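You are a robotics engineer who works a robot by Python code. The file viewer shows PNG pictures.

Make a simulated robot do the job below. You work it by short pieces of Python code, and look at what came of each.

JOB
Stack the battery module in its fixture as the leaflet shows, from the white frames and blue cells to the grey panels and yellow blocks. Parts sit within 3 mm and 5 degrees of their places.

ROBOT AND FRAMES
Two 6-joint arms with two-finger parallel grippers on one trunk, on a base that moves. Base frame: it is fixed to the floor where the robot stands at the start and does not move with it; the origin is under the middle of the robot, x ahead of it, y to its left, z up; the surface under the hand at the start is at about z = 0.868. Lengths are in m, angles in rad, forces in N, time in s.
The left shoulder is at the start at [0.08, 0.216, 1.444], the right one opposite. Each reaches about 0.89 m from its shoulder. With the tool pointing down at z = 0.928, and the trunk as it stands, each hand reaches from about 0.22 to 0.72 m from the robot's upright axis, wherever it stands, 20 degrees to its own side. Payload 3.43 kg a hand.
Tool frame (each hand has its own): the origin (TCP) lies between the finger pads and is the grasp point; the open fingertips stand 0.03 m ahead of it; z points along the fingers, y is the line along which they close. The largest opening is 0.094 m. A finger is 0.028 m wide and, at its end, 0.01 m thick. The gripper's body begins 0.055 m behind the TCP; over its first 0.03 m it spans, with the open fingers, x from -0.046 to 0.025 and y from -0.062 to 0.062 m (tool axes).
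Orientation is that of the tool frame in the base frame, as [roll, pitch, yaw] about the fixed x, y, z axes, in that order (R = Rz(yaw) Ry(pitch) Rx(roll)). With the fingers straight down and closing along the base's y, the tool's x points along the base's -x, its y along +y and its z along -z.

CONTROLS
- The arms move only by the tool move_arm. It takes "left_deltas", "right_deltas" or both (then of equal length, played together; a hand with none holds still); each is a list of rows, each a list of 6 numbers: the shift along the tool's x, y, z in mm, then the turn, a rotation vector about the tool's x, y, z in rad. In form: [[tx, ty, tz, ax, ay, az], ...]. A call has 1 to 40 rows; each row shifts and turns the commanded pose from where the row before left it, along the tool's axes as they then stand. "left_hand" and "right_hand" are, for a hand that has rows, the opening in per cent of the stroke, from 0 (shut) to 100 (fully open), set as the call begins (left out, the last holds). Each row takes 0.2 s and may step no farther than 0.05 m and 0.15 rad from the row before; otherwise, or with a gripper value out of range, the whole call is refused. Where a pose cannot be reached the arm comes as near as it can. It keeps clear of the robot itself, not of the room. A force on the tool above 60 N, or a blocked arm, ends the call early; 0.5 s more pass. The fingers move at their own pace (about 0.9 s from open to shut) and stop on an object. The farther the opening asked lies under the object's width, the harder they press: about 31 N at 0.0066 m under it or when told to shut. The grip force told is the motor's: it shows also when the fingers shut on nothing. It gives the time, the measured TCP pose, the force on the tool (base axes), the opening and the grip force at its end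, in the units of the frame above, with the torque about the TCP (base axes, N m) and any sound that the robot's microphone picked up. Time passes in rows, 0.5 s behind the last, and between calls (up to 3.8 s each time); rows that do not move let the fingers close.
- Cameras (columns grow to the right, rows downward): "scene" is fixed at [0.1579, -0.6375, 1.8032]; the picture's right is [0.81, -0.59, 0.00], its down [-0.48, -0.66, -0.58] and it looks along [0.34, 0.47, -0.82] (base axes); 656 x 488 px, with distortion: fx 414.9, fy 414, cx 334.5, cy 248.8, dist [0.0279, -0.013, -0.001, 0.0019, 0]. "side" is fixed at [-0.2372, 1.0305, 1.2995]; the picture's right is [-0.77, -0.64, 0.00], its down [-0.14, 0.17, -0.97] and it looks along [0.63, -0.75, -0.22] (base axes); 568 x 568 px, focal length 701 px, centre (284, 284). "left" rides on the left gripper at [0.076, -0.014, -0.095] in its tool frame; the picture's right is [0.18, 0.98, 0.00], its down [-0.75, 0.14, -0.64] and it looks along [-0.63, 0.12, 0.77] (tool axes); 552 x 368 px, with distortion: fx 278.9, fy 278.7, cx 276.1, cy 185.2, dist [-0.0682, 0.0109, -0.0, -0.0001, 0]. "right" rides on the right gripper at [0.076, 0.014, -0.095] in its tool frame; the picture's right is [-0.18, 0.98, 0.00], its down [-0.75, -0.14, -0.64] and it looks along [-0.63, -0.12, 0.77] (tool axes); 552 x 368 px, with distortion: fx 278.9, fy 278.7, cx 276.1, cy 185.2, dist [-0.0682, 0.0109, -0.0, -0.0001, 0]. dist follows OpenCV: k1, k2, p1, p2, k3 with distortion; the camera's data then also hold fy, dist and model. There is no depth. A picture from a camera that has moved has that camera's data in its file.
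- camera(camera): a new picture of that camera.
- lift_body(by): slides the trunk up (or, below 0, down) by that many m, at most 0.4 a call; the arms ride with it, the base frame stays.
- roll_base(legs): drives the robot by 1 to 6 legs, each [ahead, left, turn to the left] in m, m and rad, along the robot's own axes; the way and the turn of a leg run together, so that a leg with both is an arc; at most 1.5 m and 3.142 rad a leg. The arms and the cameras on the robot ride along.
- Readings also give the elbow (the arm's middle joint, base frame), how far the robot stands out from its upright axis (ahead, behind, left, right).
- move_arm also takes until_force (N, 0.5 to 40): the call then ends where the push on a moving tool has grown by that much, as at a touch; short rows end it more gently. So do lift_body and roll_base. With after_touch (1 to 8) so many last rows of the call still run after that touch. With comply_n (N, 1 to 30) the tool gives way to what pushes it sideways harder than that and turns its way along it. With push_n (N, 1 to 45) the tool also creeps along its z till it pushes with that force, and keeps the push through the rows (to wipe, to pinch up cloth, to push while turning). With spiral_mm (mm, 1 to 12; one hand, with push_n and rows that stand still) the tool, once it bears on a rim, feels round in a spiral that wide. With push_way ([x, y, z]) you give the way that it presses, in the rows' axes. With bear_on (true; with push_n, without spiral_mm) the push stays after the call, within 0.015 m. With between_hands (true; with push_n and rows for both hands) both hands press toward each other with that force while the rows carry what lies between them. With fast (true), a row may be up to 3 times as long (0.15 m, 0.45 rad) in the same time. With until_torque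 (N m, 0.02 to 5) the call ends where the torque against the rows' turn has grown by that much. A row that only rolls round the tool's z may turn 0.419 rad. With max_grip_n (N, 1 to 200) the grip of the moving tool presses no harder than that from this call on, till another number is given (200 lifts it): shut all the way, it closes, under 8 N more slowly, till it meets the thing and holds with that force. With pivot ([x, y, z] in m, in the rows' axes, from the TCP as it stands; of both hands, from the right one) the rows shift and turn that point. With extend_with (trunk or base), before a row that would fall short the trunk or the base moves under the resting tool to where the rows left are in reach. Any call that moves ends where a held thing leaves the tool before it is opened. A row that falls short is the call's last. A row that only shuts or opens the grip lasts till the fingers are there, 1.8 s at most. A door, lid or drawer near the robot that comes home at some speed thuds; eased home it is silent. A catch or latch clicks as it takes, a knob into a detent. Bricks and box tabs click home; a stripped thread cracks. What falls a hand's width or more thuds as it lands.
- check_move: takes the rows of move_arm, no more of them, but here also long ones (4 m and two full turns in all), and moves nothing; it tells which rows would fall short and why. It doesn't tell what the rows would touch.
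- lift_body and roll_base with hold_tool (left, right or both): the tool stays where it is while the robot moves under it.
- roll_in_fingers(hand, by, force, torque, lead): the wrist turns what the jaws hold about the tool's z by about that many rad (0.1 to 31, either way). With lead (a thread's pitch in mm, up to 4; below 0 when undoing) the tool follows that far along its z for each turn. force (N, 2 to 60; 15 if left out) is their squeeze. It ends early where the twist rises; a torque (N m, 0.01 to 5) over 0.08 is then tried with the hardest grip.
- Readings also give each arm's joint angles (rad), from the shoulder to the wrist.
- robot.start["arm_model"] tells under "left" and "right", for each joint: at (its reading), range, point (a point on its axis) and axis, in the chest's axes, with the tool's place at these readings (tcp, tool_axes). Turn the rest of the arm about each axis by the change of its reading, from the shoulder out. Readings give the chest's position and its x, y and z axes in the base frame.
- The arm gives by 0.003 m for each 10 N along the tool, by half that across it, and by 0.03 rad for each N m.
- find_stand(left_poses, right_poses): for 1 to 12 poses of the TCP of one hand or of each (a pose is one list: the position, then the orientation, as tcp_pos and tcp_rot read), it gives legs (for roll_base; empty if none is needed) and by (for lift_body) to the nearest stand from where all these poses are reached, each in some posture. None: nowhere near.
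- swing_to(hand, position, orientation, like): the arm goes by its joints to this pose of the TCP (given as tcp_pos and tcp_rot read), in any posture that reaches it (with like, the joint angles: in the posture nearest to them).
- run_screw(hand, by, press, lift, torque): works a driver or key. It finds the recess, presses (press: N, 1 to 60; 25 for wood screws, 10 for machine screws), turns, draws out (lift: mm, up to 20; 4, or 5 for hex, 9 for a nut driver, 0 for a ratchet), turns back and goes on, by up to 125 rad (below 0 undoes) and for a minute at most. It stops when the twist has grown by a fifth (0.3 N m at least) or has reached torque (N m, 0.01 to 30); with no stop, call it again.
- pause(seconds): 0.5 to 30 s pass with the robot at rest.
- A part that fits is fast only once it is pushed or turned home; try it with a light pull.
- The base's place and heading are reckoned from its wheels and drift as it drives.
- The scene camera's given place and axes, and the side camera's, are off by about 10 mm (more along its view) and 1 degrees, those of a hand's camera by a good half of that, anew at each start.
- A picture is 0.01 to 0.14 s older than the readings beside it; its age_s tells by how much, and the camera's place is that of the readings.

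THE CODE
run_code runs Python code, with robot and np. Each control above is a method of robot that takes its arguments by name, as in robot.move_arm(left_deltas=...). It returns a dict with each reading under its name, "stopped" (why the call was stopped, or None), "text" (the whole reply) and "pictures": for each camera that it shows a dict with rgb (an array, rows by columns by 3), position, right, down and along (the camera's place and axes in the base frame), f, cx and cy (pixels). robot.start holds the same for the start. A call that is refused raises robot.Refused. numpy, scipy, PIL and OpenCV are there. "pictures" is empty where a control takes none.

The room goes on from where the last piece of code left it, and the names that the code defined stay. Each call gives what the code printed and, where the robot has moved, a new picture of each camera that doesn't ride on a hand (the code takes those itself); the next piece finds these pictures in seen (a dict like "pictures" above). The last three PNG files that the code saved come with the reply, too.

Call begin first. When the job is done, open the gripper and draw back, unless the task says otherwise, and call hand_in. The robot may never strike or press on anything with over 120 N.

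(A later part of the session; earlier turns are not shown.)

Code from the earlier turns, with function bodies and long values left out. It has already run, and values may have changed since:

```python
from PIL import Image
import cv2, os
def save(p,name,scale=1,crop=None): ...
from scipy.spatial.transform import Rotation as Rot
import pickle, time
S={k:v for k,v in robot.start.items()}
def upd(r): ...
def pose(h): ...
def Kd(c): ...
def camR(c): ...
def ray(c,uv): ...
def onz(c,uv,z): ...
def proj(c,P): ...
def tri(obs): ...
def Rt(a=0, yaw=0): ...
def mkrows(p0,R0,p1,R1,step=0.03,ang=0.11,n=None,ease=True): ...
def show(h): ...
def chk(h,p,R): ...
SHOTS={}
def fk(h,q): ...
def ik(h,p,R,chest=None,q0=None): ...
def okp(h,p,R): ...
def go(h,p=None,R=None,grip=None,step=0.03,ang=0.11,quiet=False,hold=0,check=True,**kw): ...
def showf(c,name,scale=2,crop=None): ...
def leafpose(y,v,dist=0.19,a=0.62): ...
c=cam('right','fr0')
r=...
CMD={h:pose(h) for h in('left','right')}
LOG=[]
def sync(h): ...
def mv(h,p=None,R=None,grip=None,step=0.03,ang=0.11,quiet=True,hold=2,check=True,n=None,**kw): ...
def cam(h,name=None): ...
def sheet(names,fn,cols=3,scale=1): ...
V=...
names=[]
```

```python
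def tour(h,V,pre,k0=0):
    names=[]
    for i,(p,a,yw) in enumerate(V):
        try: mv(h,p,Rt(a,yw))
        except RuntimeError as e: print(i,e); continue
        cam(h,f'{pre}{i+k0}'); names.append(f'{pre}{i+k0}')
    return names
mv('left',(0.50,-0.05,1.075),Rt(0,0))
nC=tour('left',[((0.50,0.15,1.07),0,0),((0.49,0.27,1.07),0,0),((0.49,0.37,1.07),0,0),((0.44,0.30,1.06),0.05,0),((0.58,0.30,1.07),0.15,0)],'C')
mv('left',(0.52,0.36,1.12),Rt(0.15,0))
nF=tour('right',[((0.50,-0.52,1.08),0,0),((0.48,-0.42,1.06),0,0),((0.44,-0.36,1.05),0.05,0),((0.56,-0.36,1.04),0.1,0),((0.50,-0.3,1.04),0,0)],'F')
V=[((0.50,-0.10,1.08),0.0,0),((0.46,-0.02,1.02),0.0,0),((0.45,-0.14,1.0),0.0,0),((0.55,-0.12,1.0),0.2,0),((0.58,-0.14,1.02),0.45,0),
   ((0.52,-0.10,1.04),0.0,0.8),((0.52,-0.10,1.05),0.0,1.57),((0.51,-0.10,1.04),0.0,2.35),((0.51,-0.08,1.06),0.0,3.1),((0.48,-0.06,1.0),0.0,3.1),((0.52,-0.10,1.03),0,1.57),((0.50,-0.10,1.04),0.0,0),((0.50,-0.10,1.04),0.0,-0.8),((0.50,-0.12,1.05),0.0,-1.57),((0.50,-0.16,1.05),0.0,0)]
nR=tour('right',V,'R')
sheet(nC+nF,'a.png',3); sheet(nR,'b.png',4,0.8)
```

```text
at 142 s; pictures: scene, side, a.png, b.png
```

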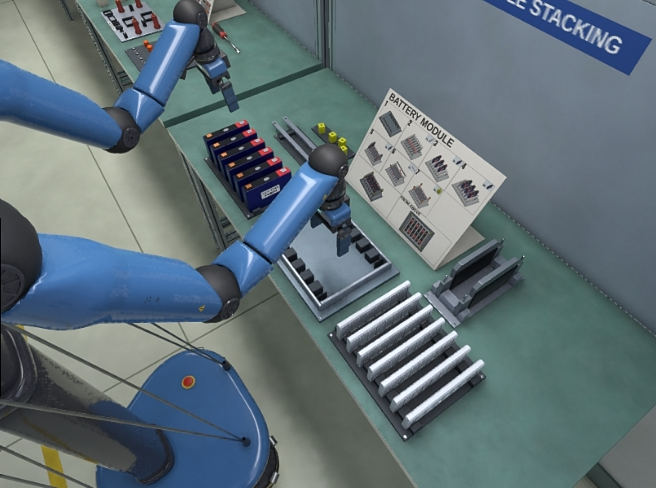

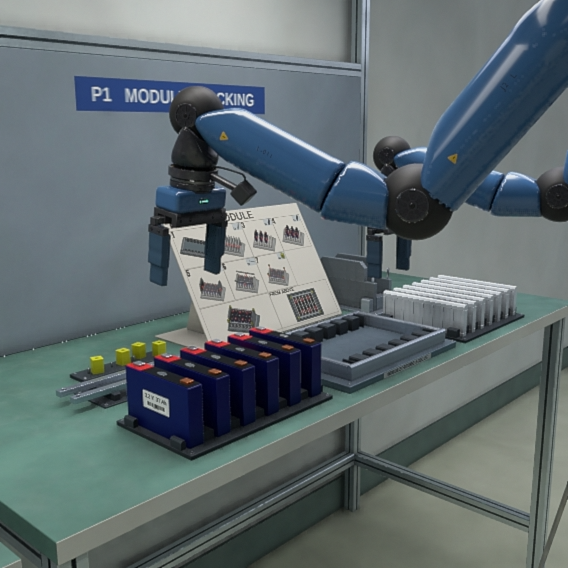

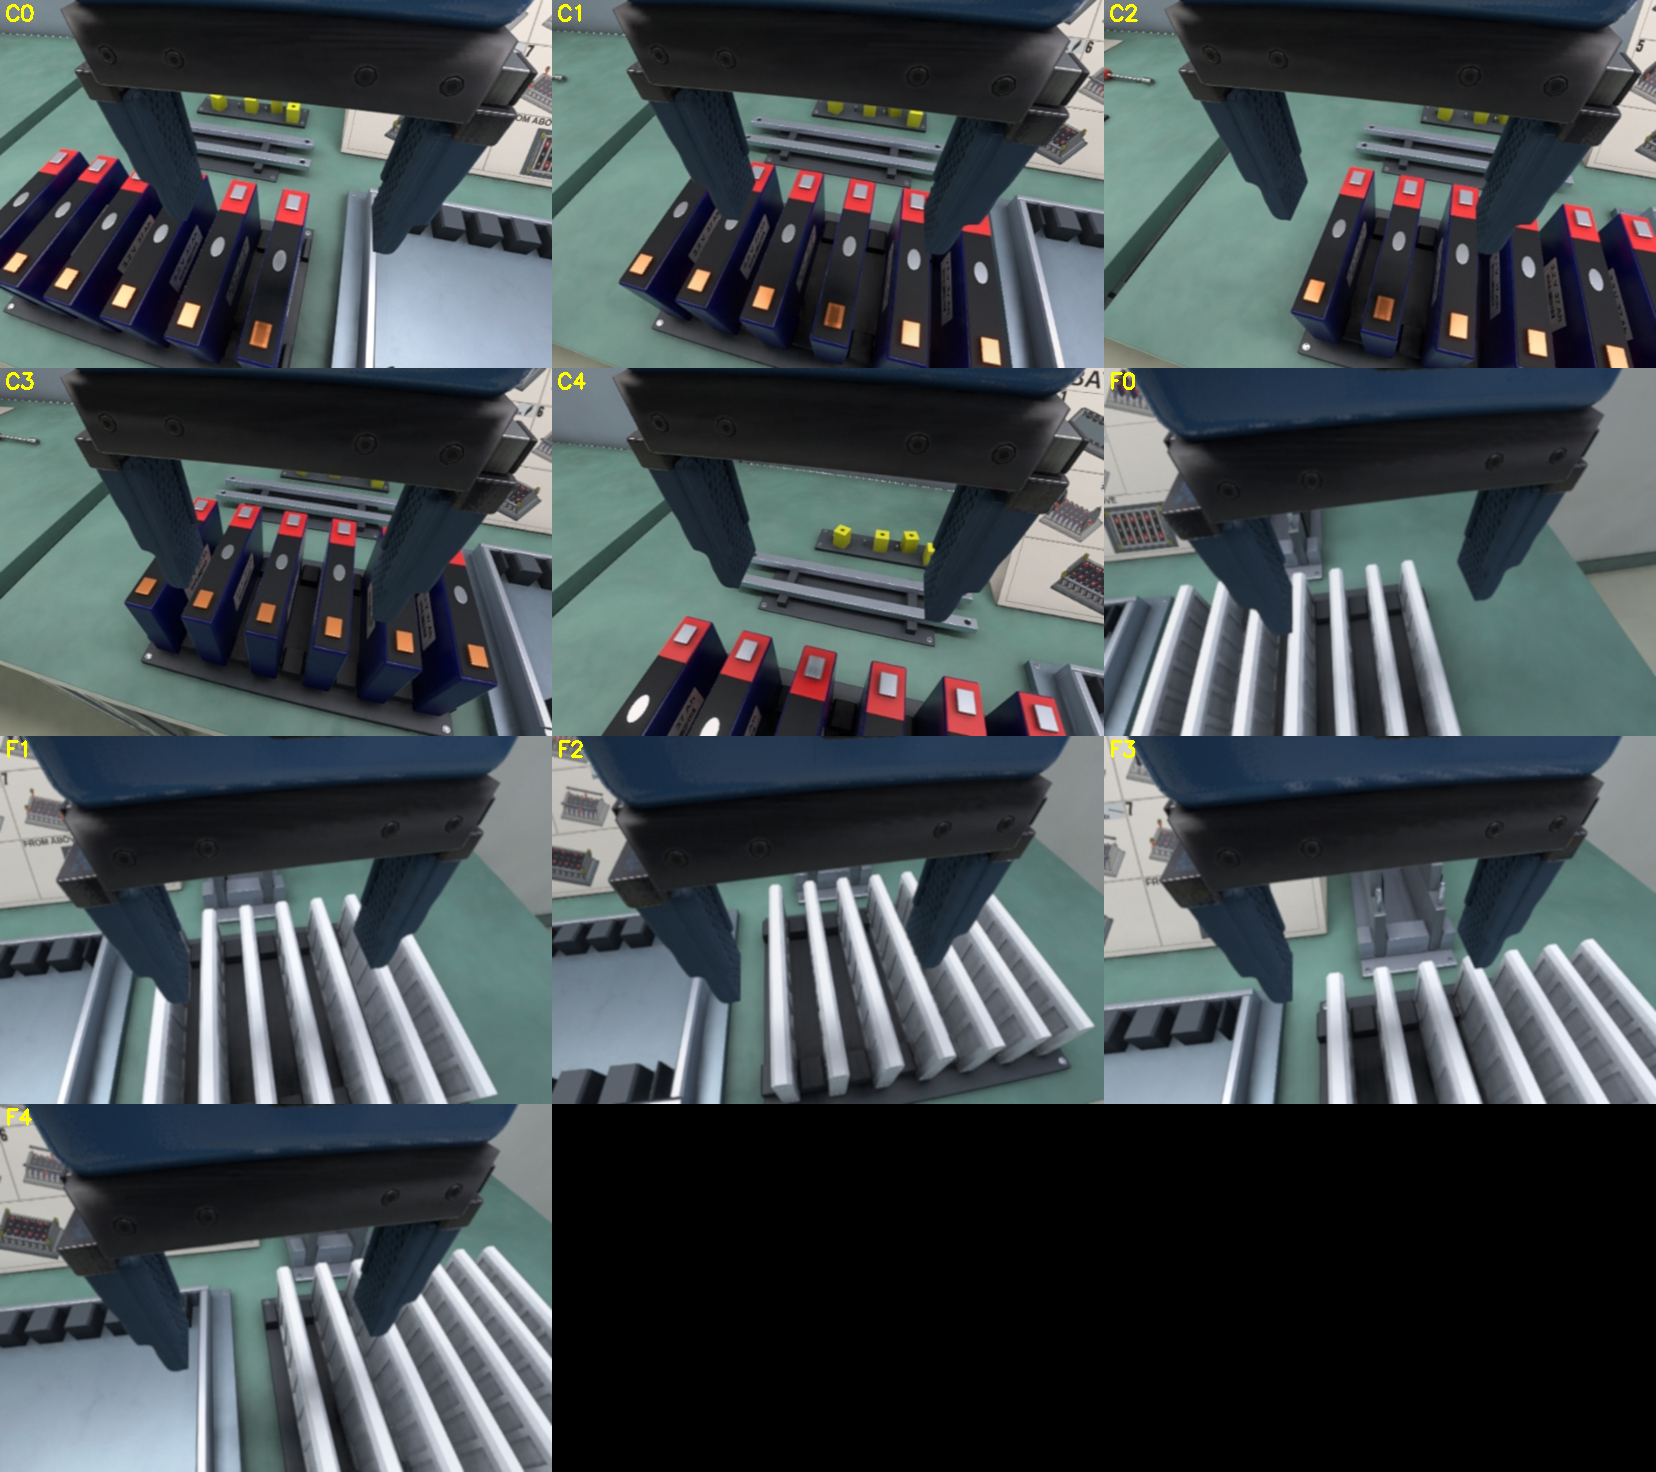

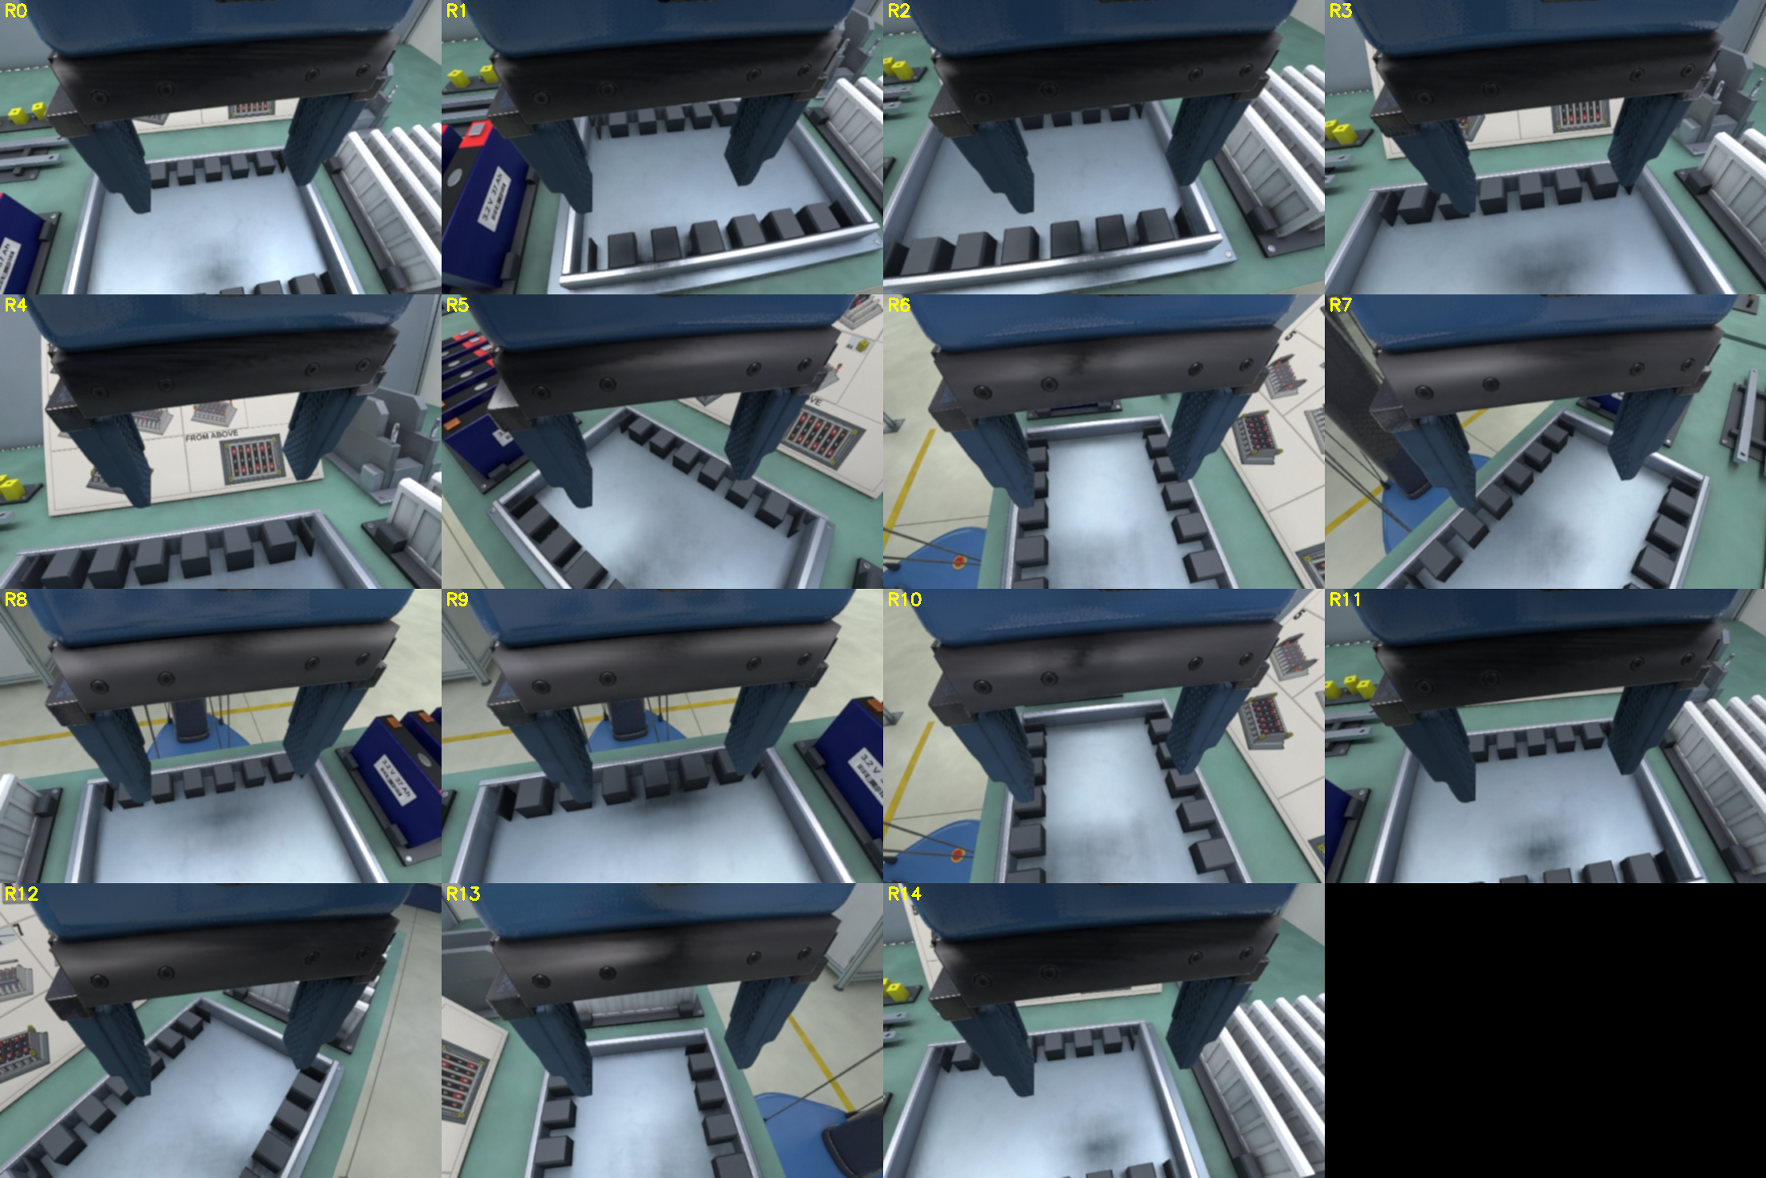

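```python
def gam(a,g=0.7): return (255*(a/255.)**g).astype(np.uint8)
def view(n,fn,scale=3,crop=(0,90,552,368),g=0.75):
    c=SHOTS[n]; a=np.ascontiguousarray(c['rgb'][::-1,::-1]) if c['name'] in('left','right') else c['rgb']
    save(gam(a,g),fn,scale,crop)
def px(x,y,scale=3,crop=(0,90)): return (551-((x+0.5)/scale-0.5+crop[0]),367-((y+0.5)/scale-0.5+crop[1]))
view('L1','a.png');view('L2','b.png');view('L9','c.png')
pickle.dump(SHOTS,open('shots.pkl','wb'))
```

```text
at 142 s; pictures: a.png, b.png, c.png
```

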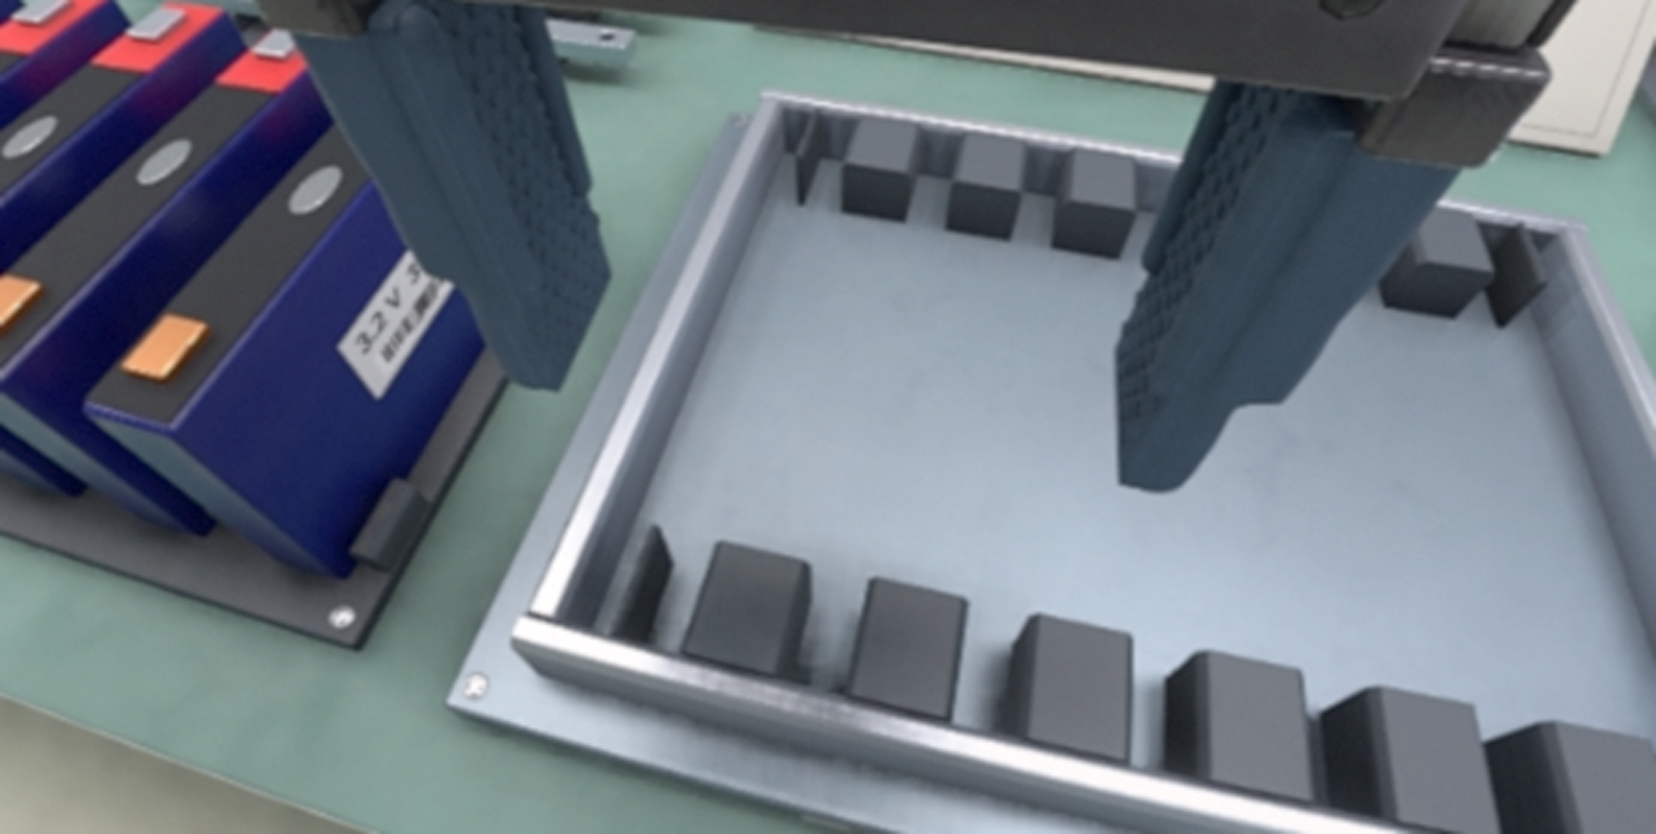

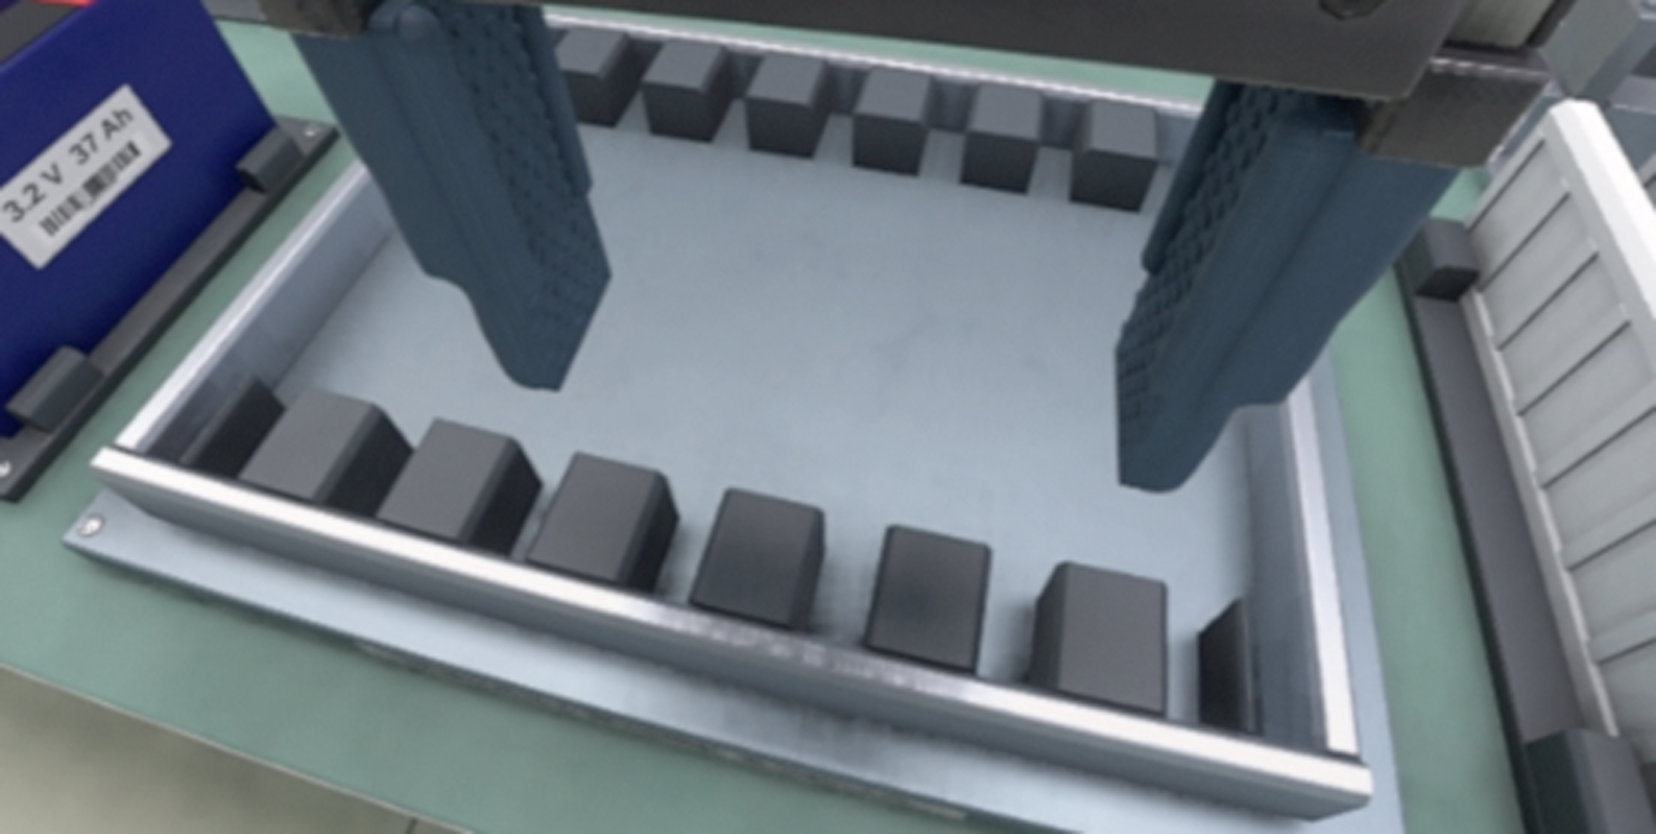

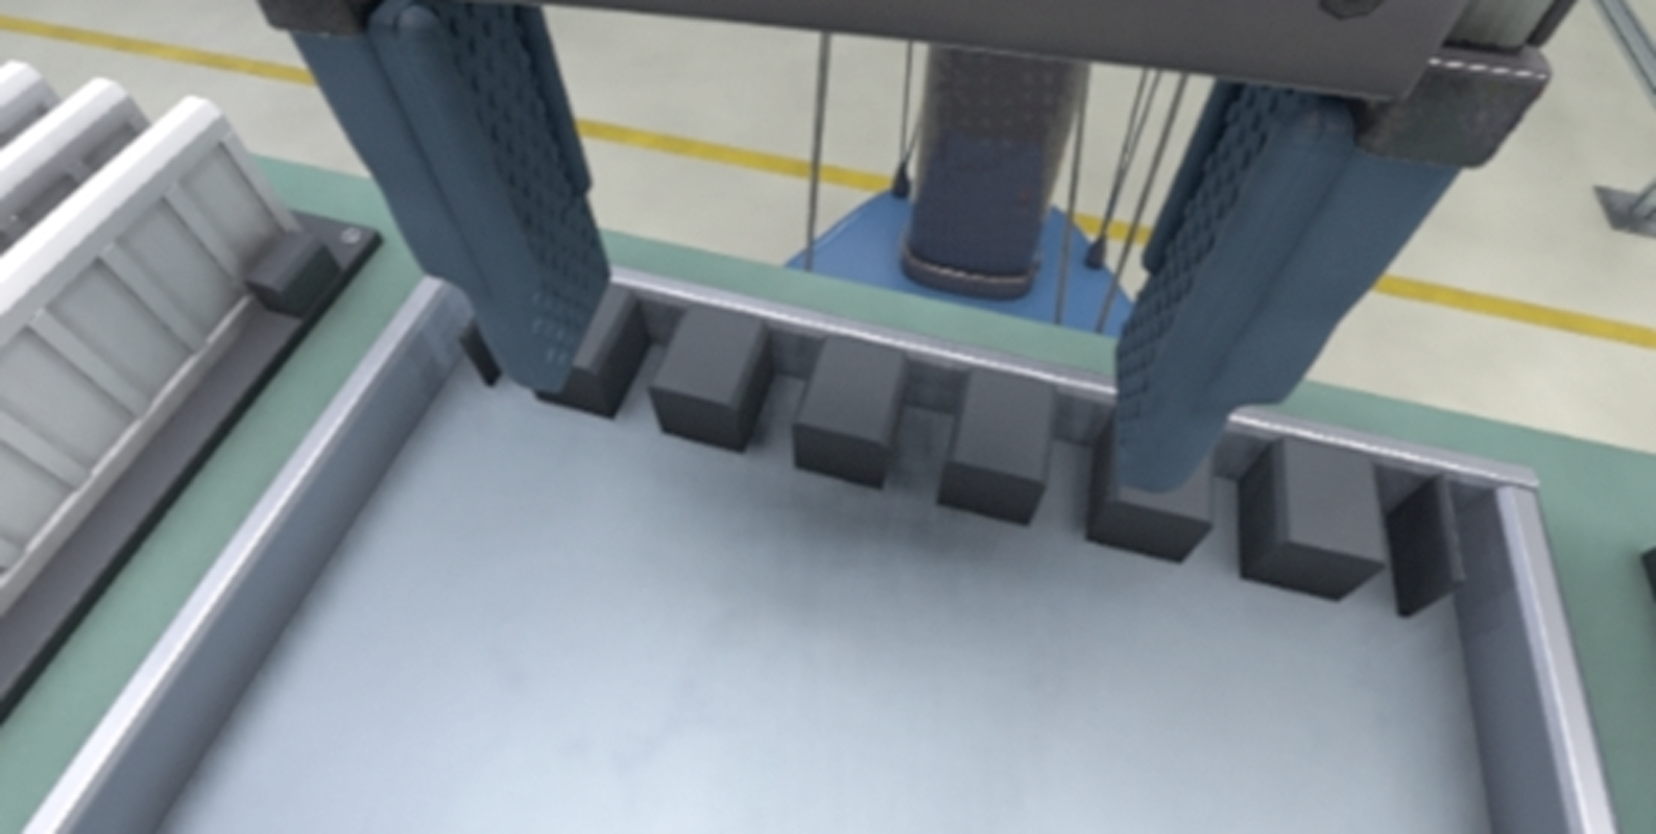

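```python
src=r'''
import numpy as np, cv2
from scipy.spatial.transform import Rotation as Rot
from scipy.optimize import least_squares
from scipy.ndimage import map_coordinates, gaussian_filter
def rv2m(v): return cv2.Rodrigues(np.asarray(v,float))[0]
def Rz(a): c,s=np.cos(a),np.sin(a); return np.array([[c,-s,0],[s,c,0],[0,0,1.]])
def pcam(c,C,Rc,P):
    q=(P-C)@Rc; z=np.maximum(q[:,2],1e-3); x=q[:,0]/z; y=q[:,1]/z; r2=np.minimum(x*x+y*y,3.0)
    d=c.get('dist',np.zeros(5)); k=1+d[0]*r2+d[1]*r2*r2
    xd=x*k+2*d[2]*x*y+d[3]*(r2+2*x*x); yd=y*k+d[2]*(r2+2*y*y)+2*d[3]*x*y
    return np.c_[c['f']*xd+c['cx'],c.get('fy',c['f'])*yd+c['cy']]
class Solid:
    # prism: polygon (n) at one end + same at the other: V is 2n x 3
    def __init__(s,V,use='all',tag=None): s.V=np.asarray(V,float); s.n=len(V)//2; s.use=use; s.tag=tag
    def faces(s):
        n=s.n; return [list(range(n)),list(range(n,2*n))]+[[i,(i+1)%n,n+(i+1)%n,n+i] for i in range(n)]
    def edges(s):
        n=s.n; E=[]
        for i in range(n):
            E+=[(i,(i+1)%n,0,2+i),(n+i,n+(i+1)%n,1,2+i),(i,n+i,2+i,2+(i-1)%n)]
        return E
    def planes(s):
        c=s.V.mean(0); N=[];D=[]
        for f in s.faces():
            v=s.V[f]; nn=np.cross(v-v.mean(0),np.roll(v,-1,0)-v.mean(0)).sum(0); nn/=np.linalg.norm(nn)+1e-15
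            if nn@(v[0]-c)<0: nn=-nn
            N.append(nn); D.append(nn@v[0])
        return np.array(N),np.array(D)
    def tf(s,R,t): return Solid(s.V@R.T+t,s.use,s.tag)
def prism(poly,axis,a,b,use='all',tag=None):
    poly=np.asarray(poly,float); return Solid(np.r_[np.insert(poly,axis,a,1),np.insert(poly,axis,b,1)],use,tag)
def box(x0,x1,y0,y1,z0,z1,use='all',tag=None): return prism([(x0,y0),(x1,y0),(x1,y1),(x0,y1)],2,z0,z1,use,tag)
def hidden(C,P,PL):
    d=P-C; L=np.linalg.norm(d,axis=1); hid=np.zeros(len(P),bool)
    for N,D in PL:
        den=d@N.T; num=(D-5e-5)-N@C
        with np.errstate(divide='ignore',invalid='ignore'): t=num/den
        t0=np.where(den<0,t,-np.inf).max(1); t1=np.where(den>0,t,np.inf).min(1)
        hid|=(t0<t1)&(t0<1-2e-4/L)&(t1>0)
    return hid
def samples(c,C,Rc,sol,mask=None,sp=4.0,minang=0.6):
    PL=[s.planes() for s in sol]; A=[];B=[];T=[];SI=[]; off=0; H,W=c['rgb'].shape[:2]
    V=np.vstack([s.V for s in sol]); UV=pcam(c,C,Rc,V); Z=(V-C)@Rc[:,2]
    for k,(s,(N,D)) in enumerate(zip(sol,PL)):
        if s.use is not None:
            fr=(N@C-D)>0
            for a,b,f1,f2 in s.edges():
                if not(fr[f1] or fr[f2]): continue
                sil=fr[f1]!=fr[f2]
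                if not sil and (s.use=='sil' or N[f1]@N[f2]>minang): continue
                if callable(s.use) and not s.use(s,a,b,sil): continue
                if Z[off+a]<0.01 and Z[off+b]<0.01: continue
                L=min(np.linalg.norm(UV[off+a]-UV[off+b]),800)
                if L<5: continue
                n=max(1,int(L/sp)); m=min(0.3,2.0/L)
                for t in m+(1-2*m)*(np.arange(n)+0.5)/n: A.append(off+a);B.append(off+b);T.append(t);SI.append(k)
        off+=len(s.V)
    A=np.array(A,int);B=np.array(B,int);T=np.array(T)[:,None];SI=np.array(SI,int)
    if not len(A): return A,B,T,np.zeros((0,2)),np.zeros((0,2)),SI
    P=V[A]*(1-T)+V[B]*T; uv=pcam(c,C,Rc,P); tg=pcam(c,C,Rc,P+1e-3*(V[B]-V[A]))-uv; tg/=np.linalg.norm(tg,axis=1,keepdims=True)+1e-12
    nr=np.c_[-tg[:,1],tg[:,0]]; q=(P-C)@Rc
    ok=(q[:,2]>0.02)&(uv[:,0]>4)&(uv[:,0]<W-5)&(uv[:,1]>4)&(uv[:,1]<H-5)&((q[:,0]**2+q[:,1]**2)<2.5*q[:,2]**2)
    if mask is not None:
        ii=np.where(ok)[0]; ok[ii]&=~mask[uv[ii,1].round().astype(int),uv[ii,0].round().astype(int)]
    ii=np.where(ok)[0]; ok[ii]&=~hidden(C,P[ii],PL)
    return A[ok],B[ok],T[ok],uv[ok],nr[ok],SI[ok]
def search(c,uv,nr,rng=3.0,thr=5.0):
    if 'sm' not in c: c['sm']=[gaussian_filter(c['rgb'][...,i].astype(np.float32),0.5) for i in range(3)]
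    ds=np.arange(-rng-1,rng+1.01,0.25); tg=np.c_[nr[:,1],-nr[:,0]]; G=0
    for im in c['sm']:
        pr=0
        for o in(-1,0,1):
            q=uv[:,None]+nr[:,None]*ds[None,:,None]+o*tg[:,None]
            pr=pr+map_coordinates(im,[q[...,1],q[...,0]],order=1,mode='nearest')/3
        G=G+(pr[:,4:]-pr[:,:-4])**2
    G=gaussian_filter(np.sqrt(G/3),(0,1.0),mode='nearest'); d=ds[2:-2]
    pk=np.zeros_like(G,bool); pk[:,1:-1]=(G[:,1:-1]>=G[:,:-2])&(G[:,1:-1]>G[:,2:])
    sc=np.where(pk,G*np.exp(-0.5*(d/(rng*0.8))**2),0); j=sc.argmax(1).clip(1,len(d)-2); i=np.arange(len(j))
    a,b,e=G[i,j-1],G[i,j],G[i,j+1]; dd=d[j]+0.25*np.clip(0.5*(a-e)/np.minimum(a-2*b+e,-1e-9),-1,1)
    return dd,b,(sc[i,j]>0)&(b>thr)
'''
open('vis.py','w').write(src); exec(src)
# nominal hand-eye
HE0={}
for h,n in(('left','L'),('right','R')):
    ts=[];Rs=[]
    for k,c in SHOTS.items():
        if c.get('name')==h and 'cmd' in c: ts.append(c['R'].T@(c['position']-c['tcp'])); Rs.append(c['R'].T@camR(c))
    HE0[h]=(np.mean(ts,0),Rot.from_matrix(Rs).mean().as_matrix()); print(h,np.mean(ts,0),np.std(ts,0)); print(HE0[h][1])
pts=[]
def add(n,side,k,lr,top,xy): pts.append((n,side,k,lr,top,np.array(px(*xy))))
for k,a,b in[(0,(843,211),(906,220)),(1,(947,231),(1010,239)),(2,(1052,249),(1119,258)),(5,(1383,307),(1457,317))]: add('L1',1,k,1,0,a);add('L1',1,k,-1,0,b)
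for k,a,b in[(1,(870,577),(968,598))]: add('L1',-1,k,1,1,a);add('L1',-1,k,-1,1,b)
for k,a,b in[(1,(649,133),(711,141)),(2,(749,149),(813,157)),(3,(854,166),(919,174)),(4,(961,183),(1028,192)),(5,(1071,202),(1139,211))]: add('L2',1,k,1,0,a);add('L2',1,k,-1,0,b)
for k,a,b in[(4,(886,525),(991,546))]: add('L2',-1,k,1,1,a);add('L2',-1,k,-1,1,b)
for k,a,b in[(5,(538,398),(612,416)),(4,(662,431),(743,450)),(3,(796,467),(882,488)),(2,(938,503),(1029,524)),(1,(1087,540),(1182,562)),(0,(1242,577),(1340,599))]: add('L9',-1,k,-1,0,a);add('L9',-1,k,1,0,b)
def f(x):
    r=[]
    for n,side,k,lr,top,uv in pts:
        c=SHOTS[n]; P=Rz(x[3])@np.array([side*x[4],(2.5-k)*x[5]+lr*x[6]/2,top*x[7]])+x[:3]
        C=c['tcp']+c['R']@(HE0['left'][0]+x[8:11]); Rc=c['R']@HE0['left'][1]@rv2m(x[11:14])
        r+=list(pcam(c,C,Rc,P[None])[0]-uv)
    return np.r_[r,x[8:11]/0.004,x[11:14]/0.01]
s=least_squares(f,[0.52,-0.08,0.878,0,0.075,0.04,0.026,0.025,0,0,0,0,0,0]); print(s.x,np.std(s.fun))
x=s.x
def cpose(n):
    c=SHOTS[n]; return c['tcp']+c['R']@(HE0['left'][0]+x[8:11]),c['R']@HE0['left'][1]@rv2m(x[11:14])
def cc(n):
    c=dict(SHOTS[n]); C,Rc=cpose(n); c['position']=C; c['right'],c['down'],c['along']=Rc.T; return c
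loc=lambda P:(P-x[:3])@Rz(x[3])*1000
print('screw',loc(onz(cc('L1'),[px(476,686),px(741,121)],x[2])),loc(onz(cc('L2'),[px(91,526)],x[2])))
print('plate corner',loc(onz(cc('L1'),[px(447,703)],x[2])))
print('thin',loc(onz(cc('L9'),[px(1398,614),px(1407,615),px(487,384),px(494,385),px(1490,830),px(160,830)],x[2])))
print('rim',loc(tri([(cc('L1'),px(512,634)),(cc('L2'),px(91,463)),(cc('L9'),px(1533,468))])[0]),loc(tri([(cc('L1'),px(557,622)),(cc('L9'),px(1497,487))])[0]))
```

```text
left [ 0.0761 -0.014  -0.0947] [0.0008 0.0007 0.0009]
[[ 0.1843 -0.7537 -0.6308]
 [ 0.9829  0.1417  0.1178]
 [ 0.0005 -0.6417  0.7669]]
right [ 0.0761  0.0138 -0.095 ] [0.0009 0.0011 0.0009]
[[-0.1845 -0.7536 -0.6309]
 [ 0.9828 -0.1413 -0.1186]
 [ 0.0002 -0.6419  0.7668]]
[ 0.5295 -0.0852  0.8783 -0.0378  0.0747  0.0409  0.025   0.0266  0.0026 -0.0001  0.      0.0027  0.0124 -0.0044] 0.38229944161779383
screw [[-120.0451  170.7223    0.    ]
 [ 118.0081  170.5953    0.    ]] [[-119.7211  169.8077    0.    ]]
plate corner [[-125.9711  176.2398    0.    ]]
thin [[ -74.7942  129.6084    0.    ]
 [ -75.103   131.9298    0.    ]
 [ -74.5283 -132.2821    0.    ]
 [ -74.8185 -129.9856    0.    ]
 [ -28.2945  144.8555    0.    ]
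 [  54.1404 -144.7732    0.    ]]
rim [-110.2594  155.3506   26.8076] [-104.3037  147.0493   23.3589]
at 142 s; pictures: none, as the robot has not moved
```

```python
src2=r'''
from scipy.sparse import lil_matrix
def gmask(c,he):
    g=c['gap']/2; m=np.zeros(c['rgb'].shape[:2],np.uint8)
    B=[box(-0.046,0.026,-0.066,0.066,-0.083,-0.054)]
    for s in(1,-1):
        B+=[box(-0.015,0.015,s*g,s*(g+0.011),0.0,0.031),box(-0.017,0.017,s*g,s*(g+0.022),-0.056,0.008),box(-0.022,0.022,s*g,s*(g+0.028),-0.065,-0.045)]
    for b in B:
        P=np.vstack([b.V[a]*(1-t)+b.V[e]*t for a,e,_,_ in b.edges() for t in np.linspace(0,1,8)])
        P=P[(P-he[0])@he[1][:,2]>0.02]
        uv=pcam(c,he[0],he[1],P); cv2.fillConvexPoly(m,cv2.convexHull(uv.round().astype(np.int32)),1)
    m[290:,:]=1
    return cv2.dilate(m,np.ones((7,7),np.uint8))>0
def hand_eye(h,P):
    return HE0[h][0]+np.array([P[h+k] for k in('_tx','_ty','_tz')]), HE0[h][1]@rv2m([P[h+k] for k in('_rx','_ry','_rz')])
def base_pose(c):
    # best guess of the TCP pose from the readings
    if 'bp' in c: return c['bp']
    return c['tcp'],c['R']
def shot_cam(c,P,d):
    if c['name'] not in('left','right'):
        return np.array(c['position'])+d[:3], rv2m(d[3:])@camR(c)
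    p,R=base_pose(c); t,Rh=hand_eye(c['name'],P); R=rv2m(d[3:])@R
    return p+d[:3]+R@t, R@Rh
def fit(geom,P,free,shots,D=None,rngs=(4,3,2,2),sig=(0.0008,0.003),thr=5.0,sp=4.0,spx=0.5,verbose=True,maskf=None,fixD=False):
    # geom(P,shot)->solids. free: name->prior sigma
    P=dict(P); P0=dict(P); names=list(free); D={n:np.array((D or {}).get(n,np.zeros(6)),float) for n in shots}; nf=len(names)
    for rng in rngs:
        obs=[]
        for n in shots:
            c=SHOTS[n]; C,Rc=shot_cam(c,P,D[n]); m=gmask(c,hand_eye(c['name'],P)) if c['name'] in('left','right') else None
            if maskf: m=maskf(c,m)
            A,B,T,uv,nr,SI=samples(c,C,Rc,geom(P,c),m,sp)
            if len(A)==0: obs.append(None); continue
            dd,g,ok=search(c,uv,nr,rng,thr); w=np.minimum(g/20,1)**0.75
            obs.append((A[ok],B[ok],T[ok],(uv+nr*dd[:,None])[ok],nr[ok],w[ok]))
        def res(P,n,o,d,V=None):
            c=SHOTS[n]; C,Rc=shot_cam(c,P,d)
            if V is None: V=np.vstack([s.V for s in geom(P,c)])
            return ((pcam(c,C,Rc,V[o[0]]*(1-o[2])+V[o[1]]*o[2])-o[3])*o[4]).sum(1)
        for it in range(3):
            N=nf+6*len(shots); H=np.zeros((N,N)); gr=np.zeros(N); allr=[]
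            for i,k in enumerate(names): H[i,i]+=1/free[k]**2; gr[i]+=(P[k]-P0[k])/free[k]**2
            cache={}
            def getV(key,PP,c):
                kk=(key,id(c) if getattr(geom,'pershot',False) else 0)
                if kk not in cache: cache[kk]=np.vstack([s.V for s in geom(PP,c)])
                return cache[kk]
            for j,(n,o) in enumerate(zip(shots,obs)):
                ix=np.r_[np.arange(nf),nf+6*j+np.arange(6)]; c=SHOTS[n]
                sg=np.repeat(c.get('sig',sig),3) if not fixD else np.full(6,1e-7)
                H[ix[nf:],ix[nf:]]+=1/sg**2; gr[ix[nf:]]+=(D[n] if not fixD else 0)/sg**2
                if o is None or len(o[0])==0: continue
                V0=getV(None,P,c); r0=res(P,n,o,D[n],V0); J=np.zeros((len(r0),nf+6))
                for i,k in enumerate(names):
                    PP=dict(P); PP[k]+=1e-5; J[:,i]=(res(PP,n,o,D[n],getV(k,PP,c))-r0)/1e-5
                for i in range(6):
                    d=D[n].copy(); d[i]+=1e-5; J[:,nf+i]=(res(P,n,o,d,V0)-r0)/1e-5
                w=o[5]**2/spx**2/(1+(r0/(0.2*rng+0.1))**2)
                H[np.ix_(ix,ix)]+=J.T@(J*w[:,None]); gr[ix]+=J.T@(w*r0); allr.append(r0)
            dx=-np.linalg.solve(H,gr)
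            for i,k in enumerate(names): P[k]+=dx[i]
            for j,n in enumerate(shots): D[n]=D[n]+dx[nf+6*j:nf+6*j+6]
    sdv=np.sqrt(np.diag(np.linalg.inv(H))); allr=np.concatenate(allr)
    fit.last=(len(allr),np.median(np.abs(allr))); fit.sd=dict(zip(names,sdv))
    if verbose:
        print('n',len(allr),'med|r|',round(float(np.median(np.abs(allr))),3))
        print('; '.join(f'{k}={P[k]*1000:.2f}({sdv[i]*1000:.2f})' for i,k in enumerate(names)))
    return P,D
def overlay(n,geom,P,d=None,scale=3,crop=(0,90,552,368),g=0.75,fn=None,sp=2.0):
    c=SHOTS[n]; C,Rc=shot_cam(c,P,np.zeros(6) if d is None else d); hand=c['name'] in('left','right')
    m=gmask(c,hand_eye(c['name'],P)) if hand else None
    A,B,T,uv,nr,SI=samples(c,C,Rc,geom(P,c),m,sp)
    a=gam(c['rgb'],g); H,W=a.shape[:2]
    if hand: a=a[::-1,::-1]; uv=np.array([W-1,H-1])-uv
    a=cv2.resize(np.ascontiguousarray(a[crop[1]:crop[3],crop[0]:crop[2]]),None,fx=scale,fy=scale,interpolation=cv2.INTER_CUBIC)
    for u in (uv-np.array(crop[:2])+0.5)*scale-0.5: cv2.circle(a,(int(round(u[0]*16)),int(round(u[1]*16))),12,(255,40,200),-1,cv2.LINE_AA,4)
    cv2.putText(a,n,(5,22),0,0.7,(255,255,0),2)
    if fn: Image.fromarray(a).save(fn)
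    return a
'''
open('vis2.py','w').write(src2); exec(src2)
P={}
for h in('left','right'):
    for k in('_tx','_ty','_tz','_rx','_ry','_rz'): P[h+k]=0.0
P.update(left_tx=0.0026,left_rx=0.0027,left_ry=0.0124,left_rz=-0.0044)
P.update(fx=0.5295,fy=-0.0852,fz=0.8783,fa=-0.0378,xi=0.0747,pitch=0.0409,bw=0.025,bh=0.0266,ch=0.002,xw=0.1035,yw=0.146,wt=0.007,wh=0.027,t0=0.1298,t1=0.132,plx=0.126,ply=0.176,pt=0.01)
def fixture(P,c=None,use=True):
    L=[]; w=P['bw']/2; h=P['bh']; ch=P['ch']
    for s in(1,-1):
        for k in range(6):
            y=(2.5-k)*P['pitch']
            L.append(prism([(y-w,0),(y+w,0),(y+w,h-ch),(y+w-ch,h),(y-w+ch,h),(y-w,h-ch)],0,s*P['xi'],s*P['xw']))
        for t in(1,-1): L.append(box(s*P['xi'],s*P['xw'],t*P['t0'],t*P['t1'],0,h,use='sil'))
        L.append(box(s*P['xw'],s*(P['xw']+P['wt']),-P['yw']-P['wt'],P['yw']+P['wt'],0,P['wh'],use='sil'))
        L.append(box(-P['xw'],P['xw'],s*P['yw'],s*(P['yw']+P['wt']),0,P['wh'],use='sil'))
    L.append(box(-P['plx'],P['plx'],-P['ply'],P['ply'],-P['pt'],0,use='sil'))
    R=Rz(P['fa']); t=np.array([P['fx'],P['fy'],P['fz']])
    return [s.tf(R,t) for s in L]
nL=[f'L{i}' for i in range(14)]
t0=time.time()
hef=lambda h:{**{h+k:0.006 for k in('_tx','_ty','_tz')},**{h+k:0.012 for k in('_rx','_ry','_rz')}}
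posef=dict(fx=0.01,fy=0.01,fz=0.01,fa=0.03)
P1,D=fit(fixture,P,{**hef('left'),**posef},nL,rngs=(6,5,4,3))
shapef={k:0.003 for k in 'xi pitch bw bh ch xw yw wt wh t0 t1 plx ply pt'.split()}
P1,D=fit(fixture,P1,{**hef('left'),**posef,**shapef},nL,D,rngs=(4,3,2,2,1.5))
print(time.time()-t0)
overlay('L2',fixture,P1,D['L2'],fn='a.png');overlay('L7',fixture,P1,D['L7'],fn='b.png');overlay('R2',fixture,P1,fn='c.png')
for n in nL:
    c=SHOTS[n]; camp=c['position']-c['R']@HE0['left'][0]
    print(n,(D[n]*1000).round(1),'cmd',((c['tcp']+D[n][:3]-c['cmd'][0])*1000).round(1),'cam',((c['tcp']+D[n][:3]+rv2m(D[n][3:])@c['R']@HE0['left'][0]-c['position'])*1000).round(1))
```

```text
n 7754 med|r| 0.401
left_tx=3.22(0.26); left_ty=1.80(0.42); left_tz=-0.64(1.79); left_rx=0.77(0.85); left_ry=1.86(2.65); left_rz=2.15(2.86); fx=530.10(0.25); fy=-85.55(0.25); fz=878.24(1.79); fa=-47.95(3.76)
n 5382 med|r| 0.167
left_tx=4.08(0.48); left_ty=1.65(0.43); left_tz=-1.91(1.85); left_rx=-0.39(0.88); left_ry=3.21(2.65); left_rz=-0.06(2.86); fx=530.27(0.28); fy=-85.69(0.26); fz=878.48(2.42); fa=-44.77(3.77); xi=74.70(0.32); pitch=41.15(0.18); bw=25.66(0.13); bh=26.56(0.60); ch=1.52(0.12); xw=105.73(0.46); yw=149.63(0.65); wt=4.99(0.06); wh=26.94(0.63); t0=131.43(0.60); t1=133.50(0.58); plx=125.79(0.55); ply=177.97(0.78); pt=1.72(0.73)
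8.113283634185791
L0 [-0.7 -0.7  0.3  1.2 -2.6 -0.1] cmd [-0.7  0.2 -0.4] cam [-0.9 -0.1 -0.6]
L1 [ 1.6 -0.1 -1.1  1.4 -0.5 -1.5] cmd [ 1.   0.7 -0.8] cam [ 0.7 -0.1 -0. ]
L2 [ 0.4 -0.4 -0.2  0.3  4.  -0.8] cmd [-0.4 -0.1  0.1] cam [ 2.2  0.4 -0.5]
L3 [-1.4  1.9  1.5 -4.7 -0.7 -1.6] cmd [-1.2  1.1  3. ] cam [-1.5  1.1  2.9]
L4 [ 0.6  0.5 -0.3  0.8 -1.2  1.7] cmd [0.9 0.3 0.1] cam [ 1.   0.9 -0. ]
L5 [ 0.4 -0.1  0.1  2.2 -2.4 -0.2] cmd [0.4 1.1 0.9] cam [-0.5 -0.4  1. ]
L6 [-0.5  0.1  0.3  0.4 -1.8  3.2] cmd [0.1 1.2 0.1] cam [-0.7 -0.4  0.1]
L7 [-0.6  0.   0.2  2.6  0.1 -0.1] cmd [1.2 1.5 0.4] cam [-0.5 -0.2 -0.8]
L8 [ 0.6  0.1 -0.1 -3.2 -0.5  1.6] cmd [0.4 1.2 0.6] cam [0.7 0.5 0.5]
L9 [ 0.4 -0.8 -0.1  4.8  1.  -4.1] cmd [ 0.2  1.9 -0.6] cam [ 1.3 -1.4  0.7]
L10 [-1.1 -0.3 -0.2  1.4 -1.5  1.9] cmd [ 0.5  1.9 -0.2] cam [ 0.1  0.3 -1.1]
L11 [ 0.3  0.4  0.1  2.8 -4.   0.5] cmd [-0.5  0.3  1. ] cam [-1.3 -0.  -1.3]
L12 [-0.7 -0.1 -0.6 -0.5 -2.  -1. ] cmd [0.5 0.7 0.9] cam [-0.  -1.  -0.4]
L13 [ 0.8 -0.4  0.1 -2.9 -3.3  0.3] cmd [0.2 0.7 0.9] cam [ 0.3  0.4 -0.2]
at 142 s; pictures: a.png, b.png, c.png
```

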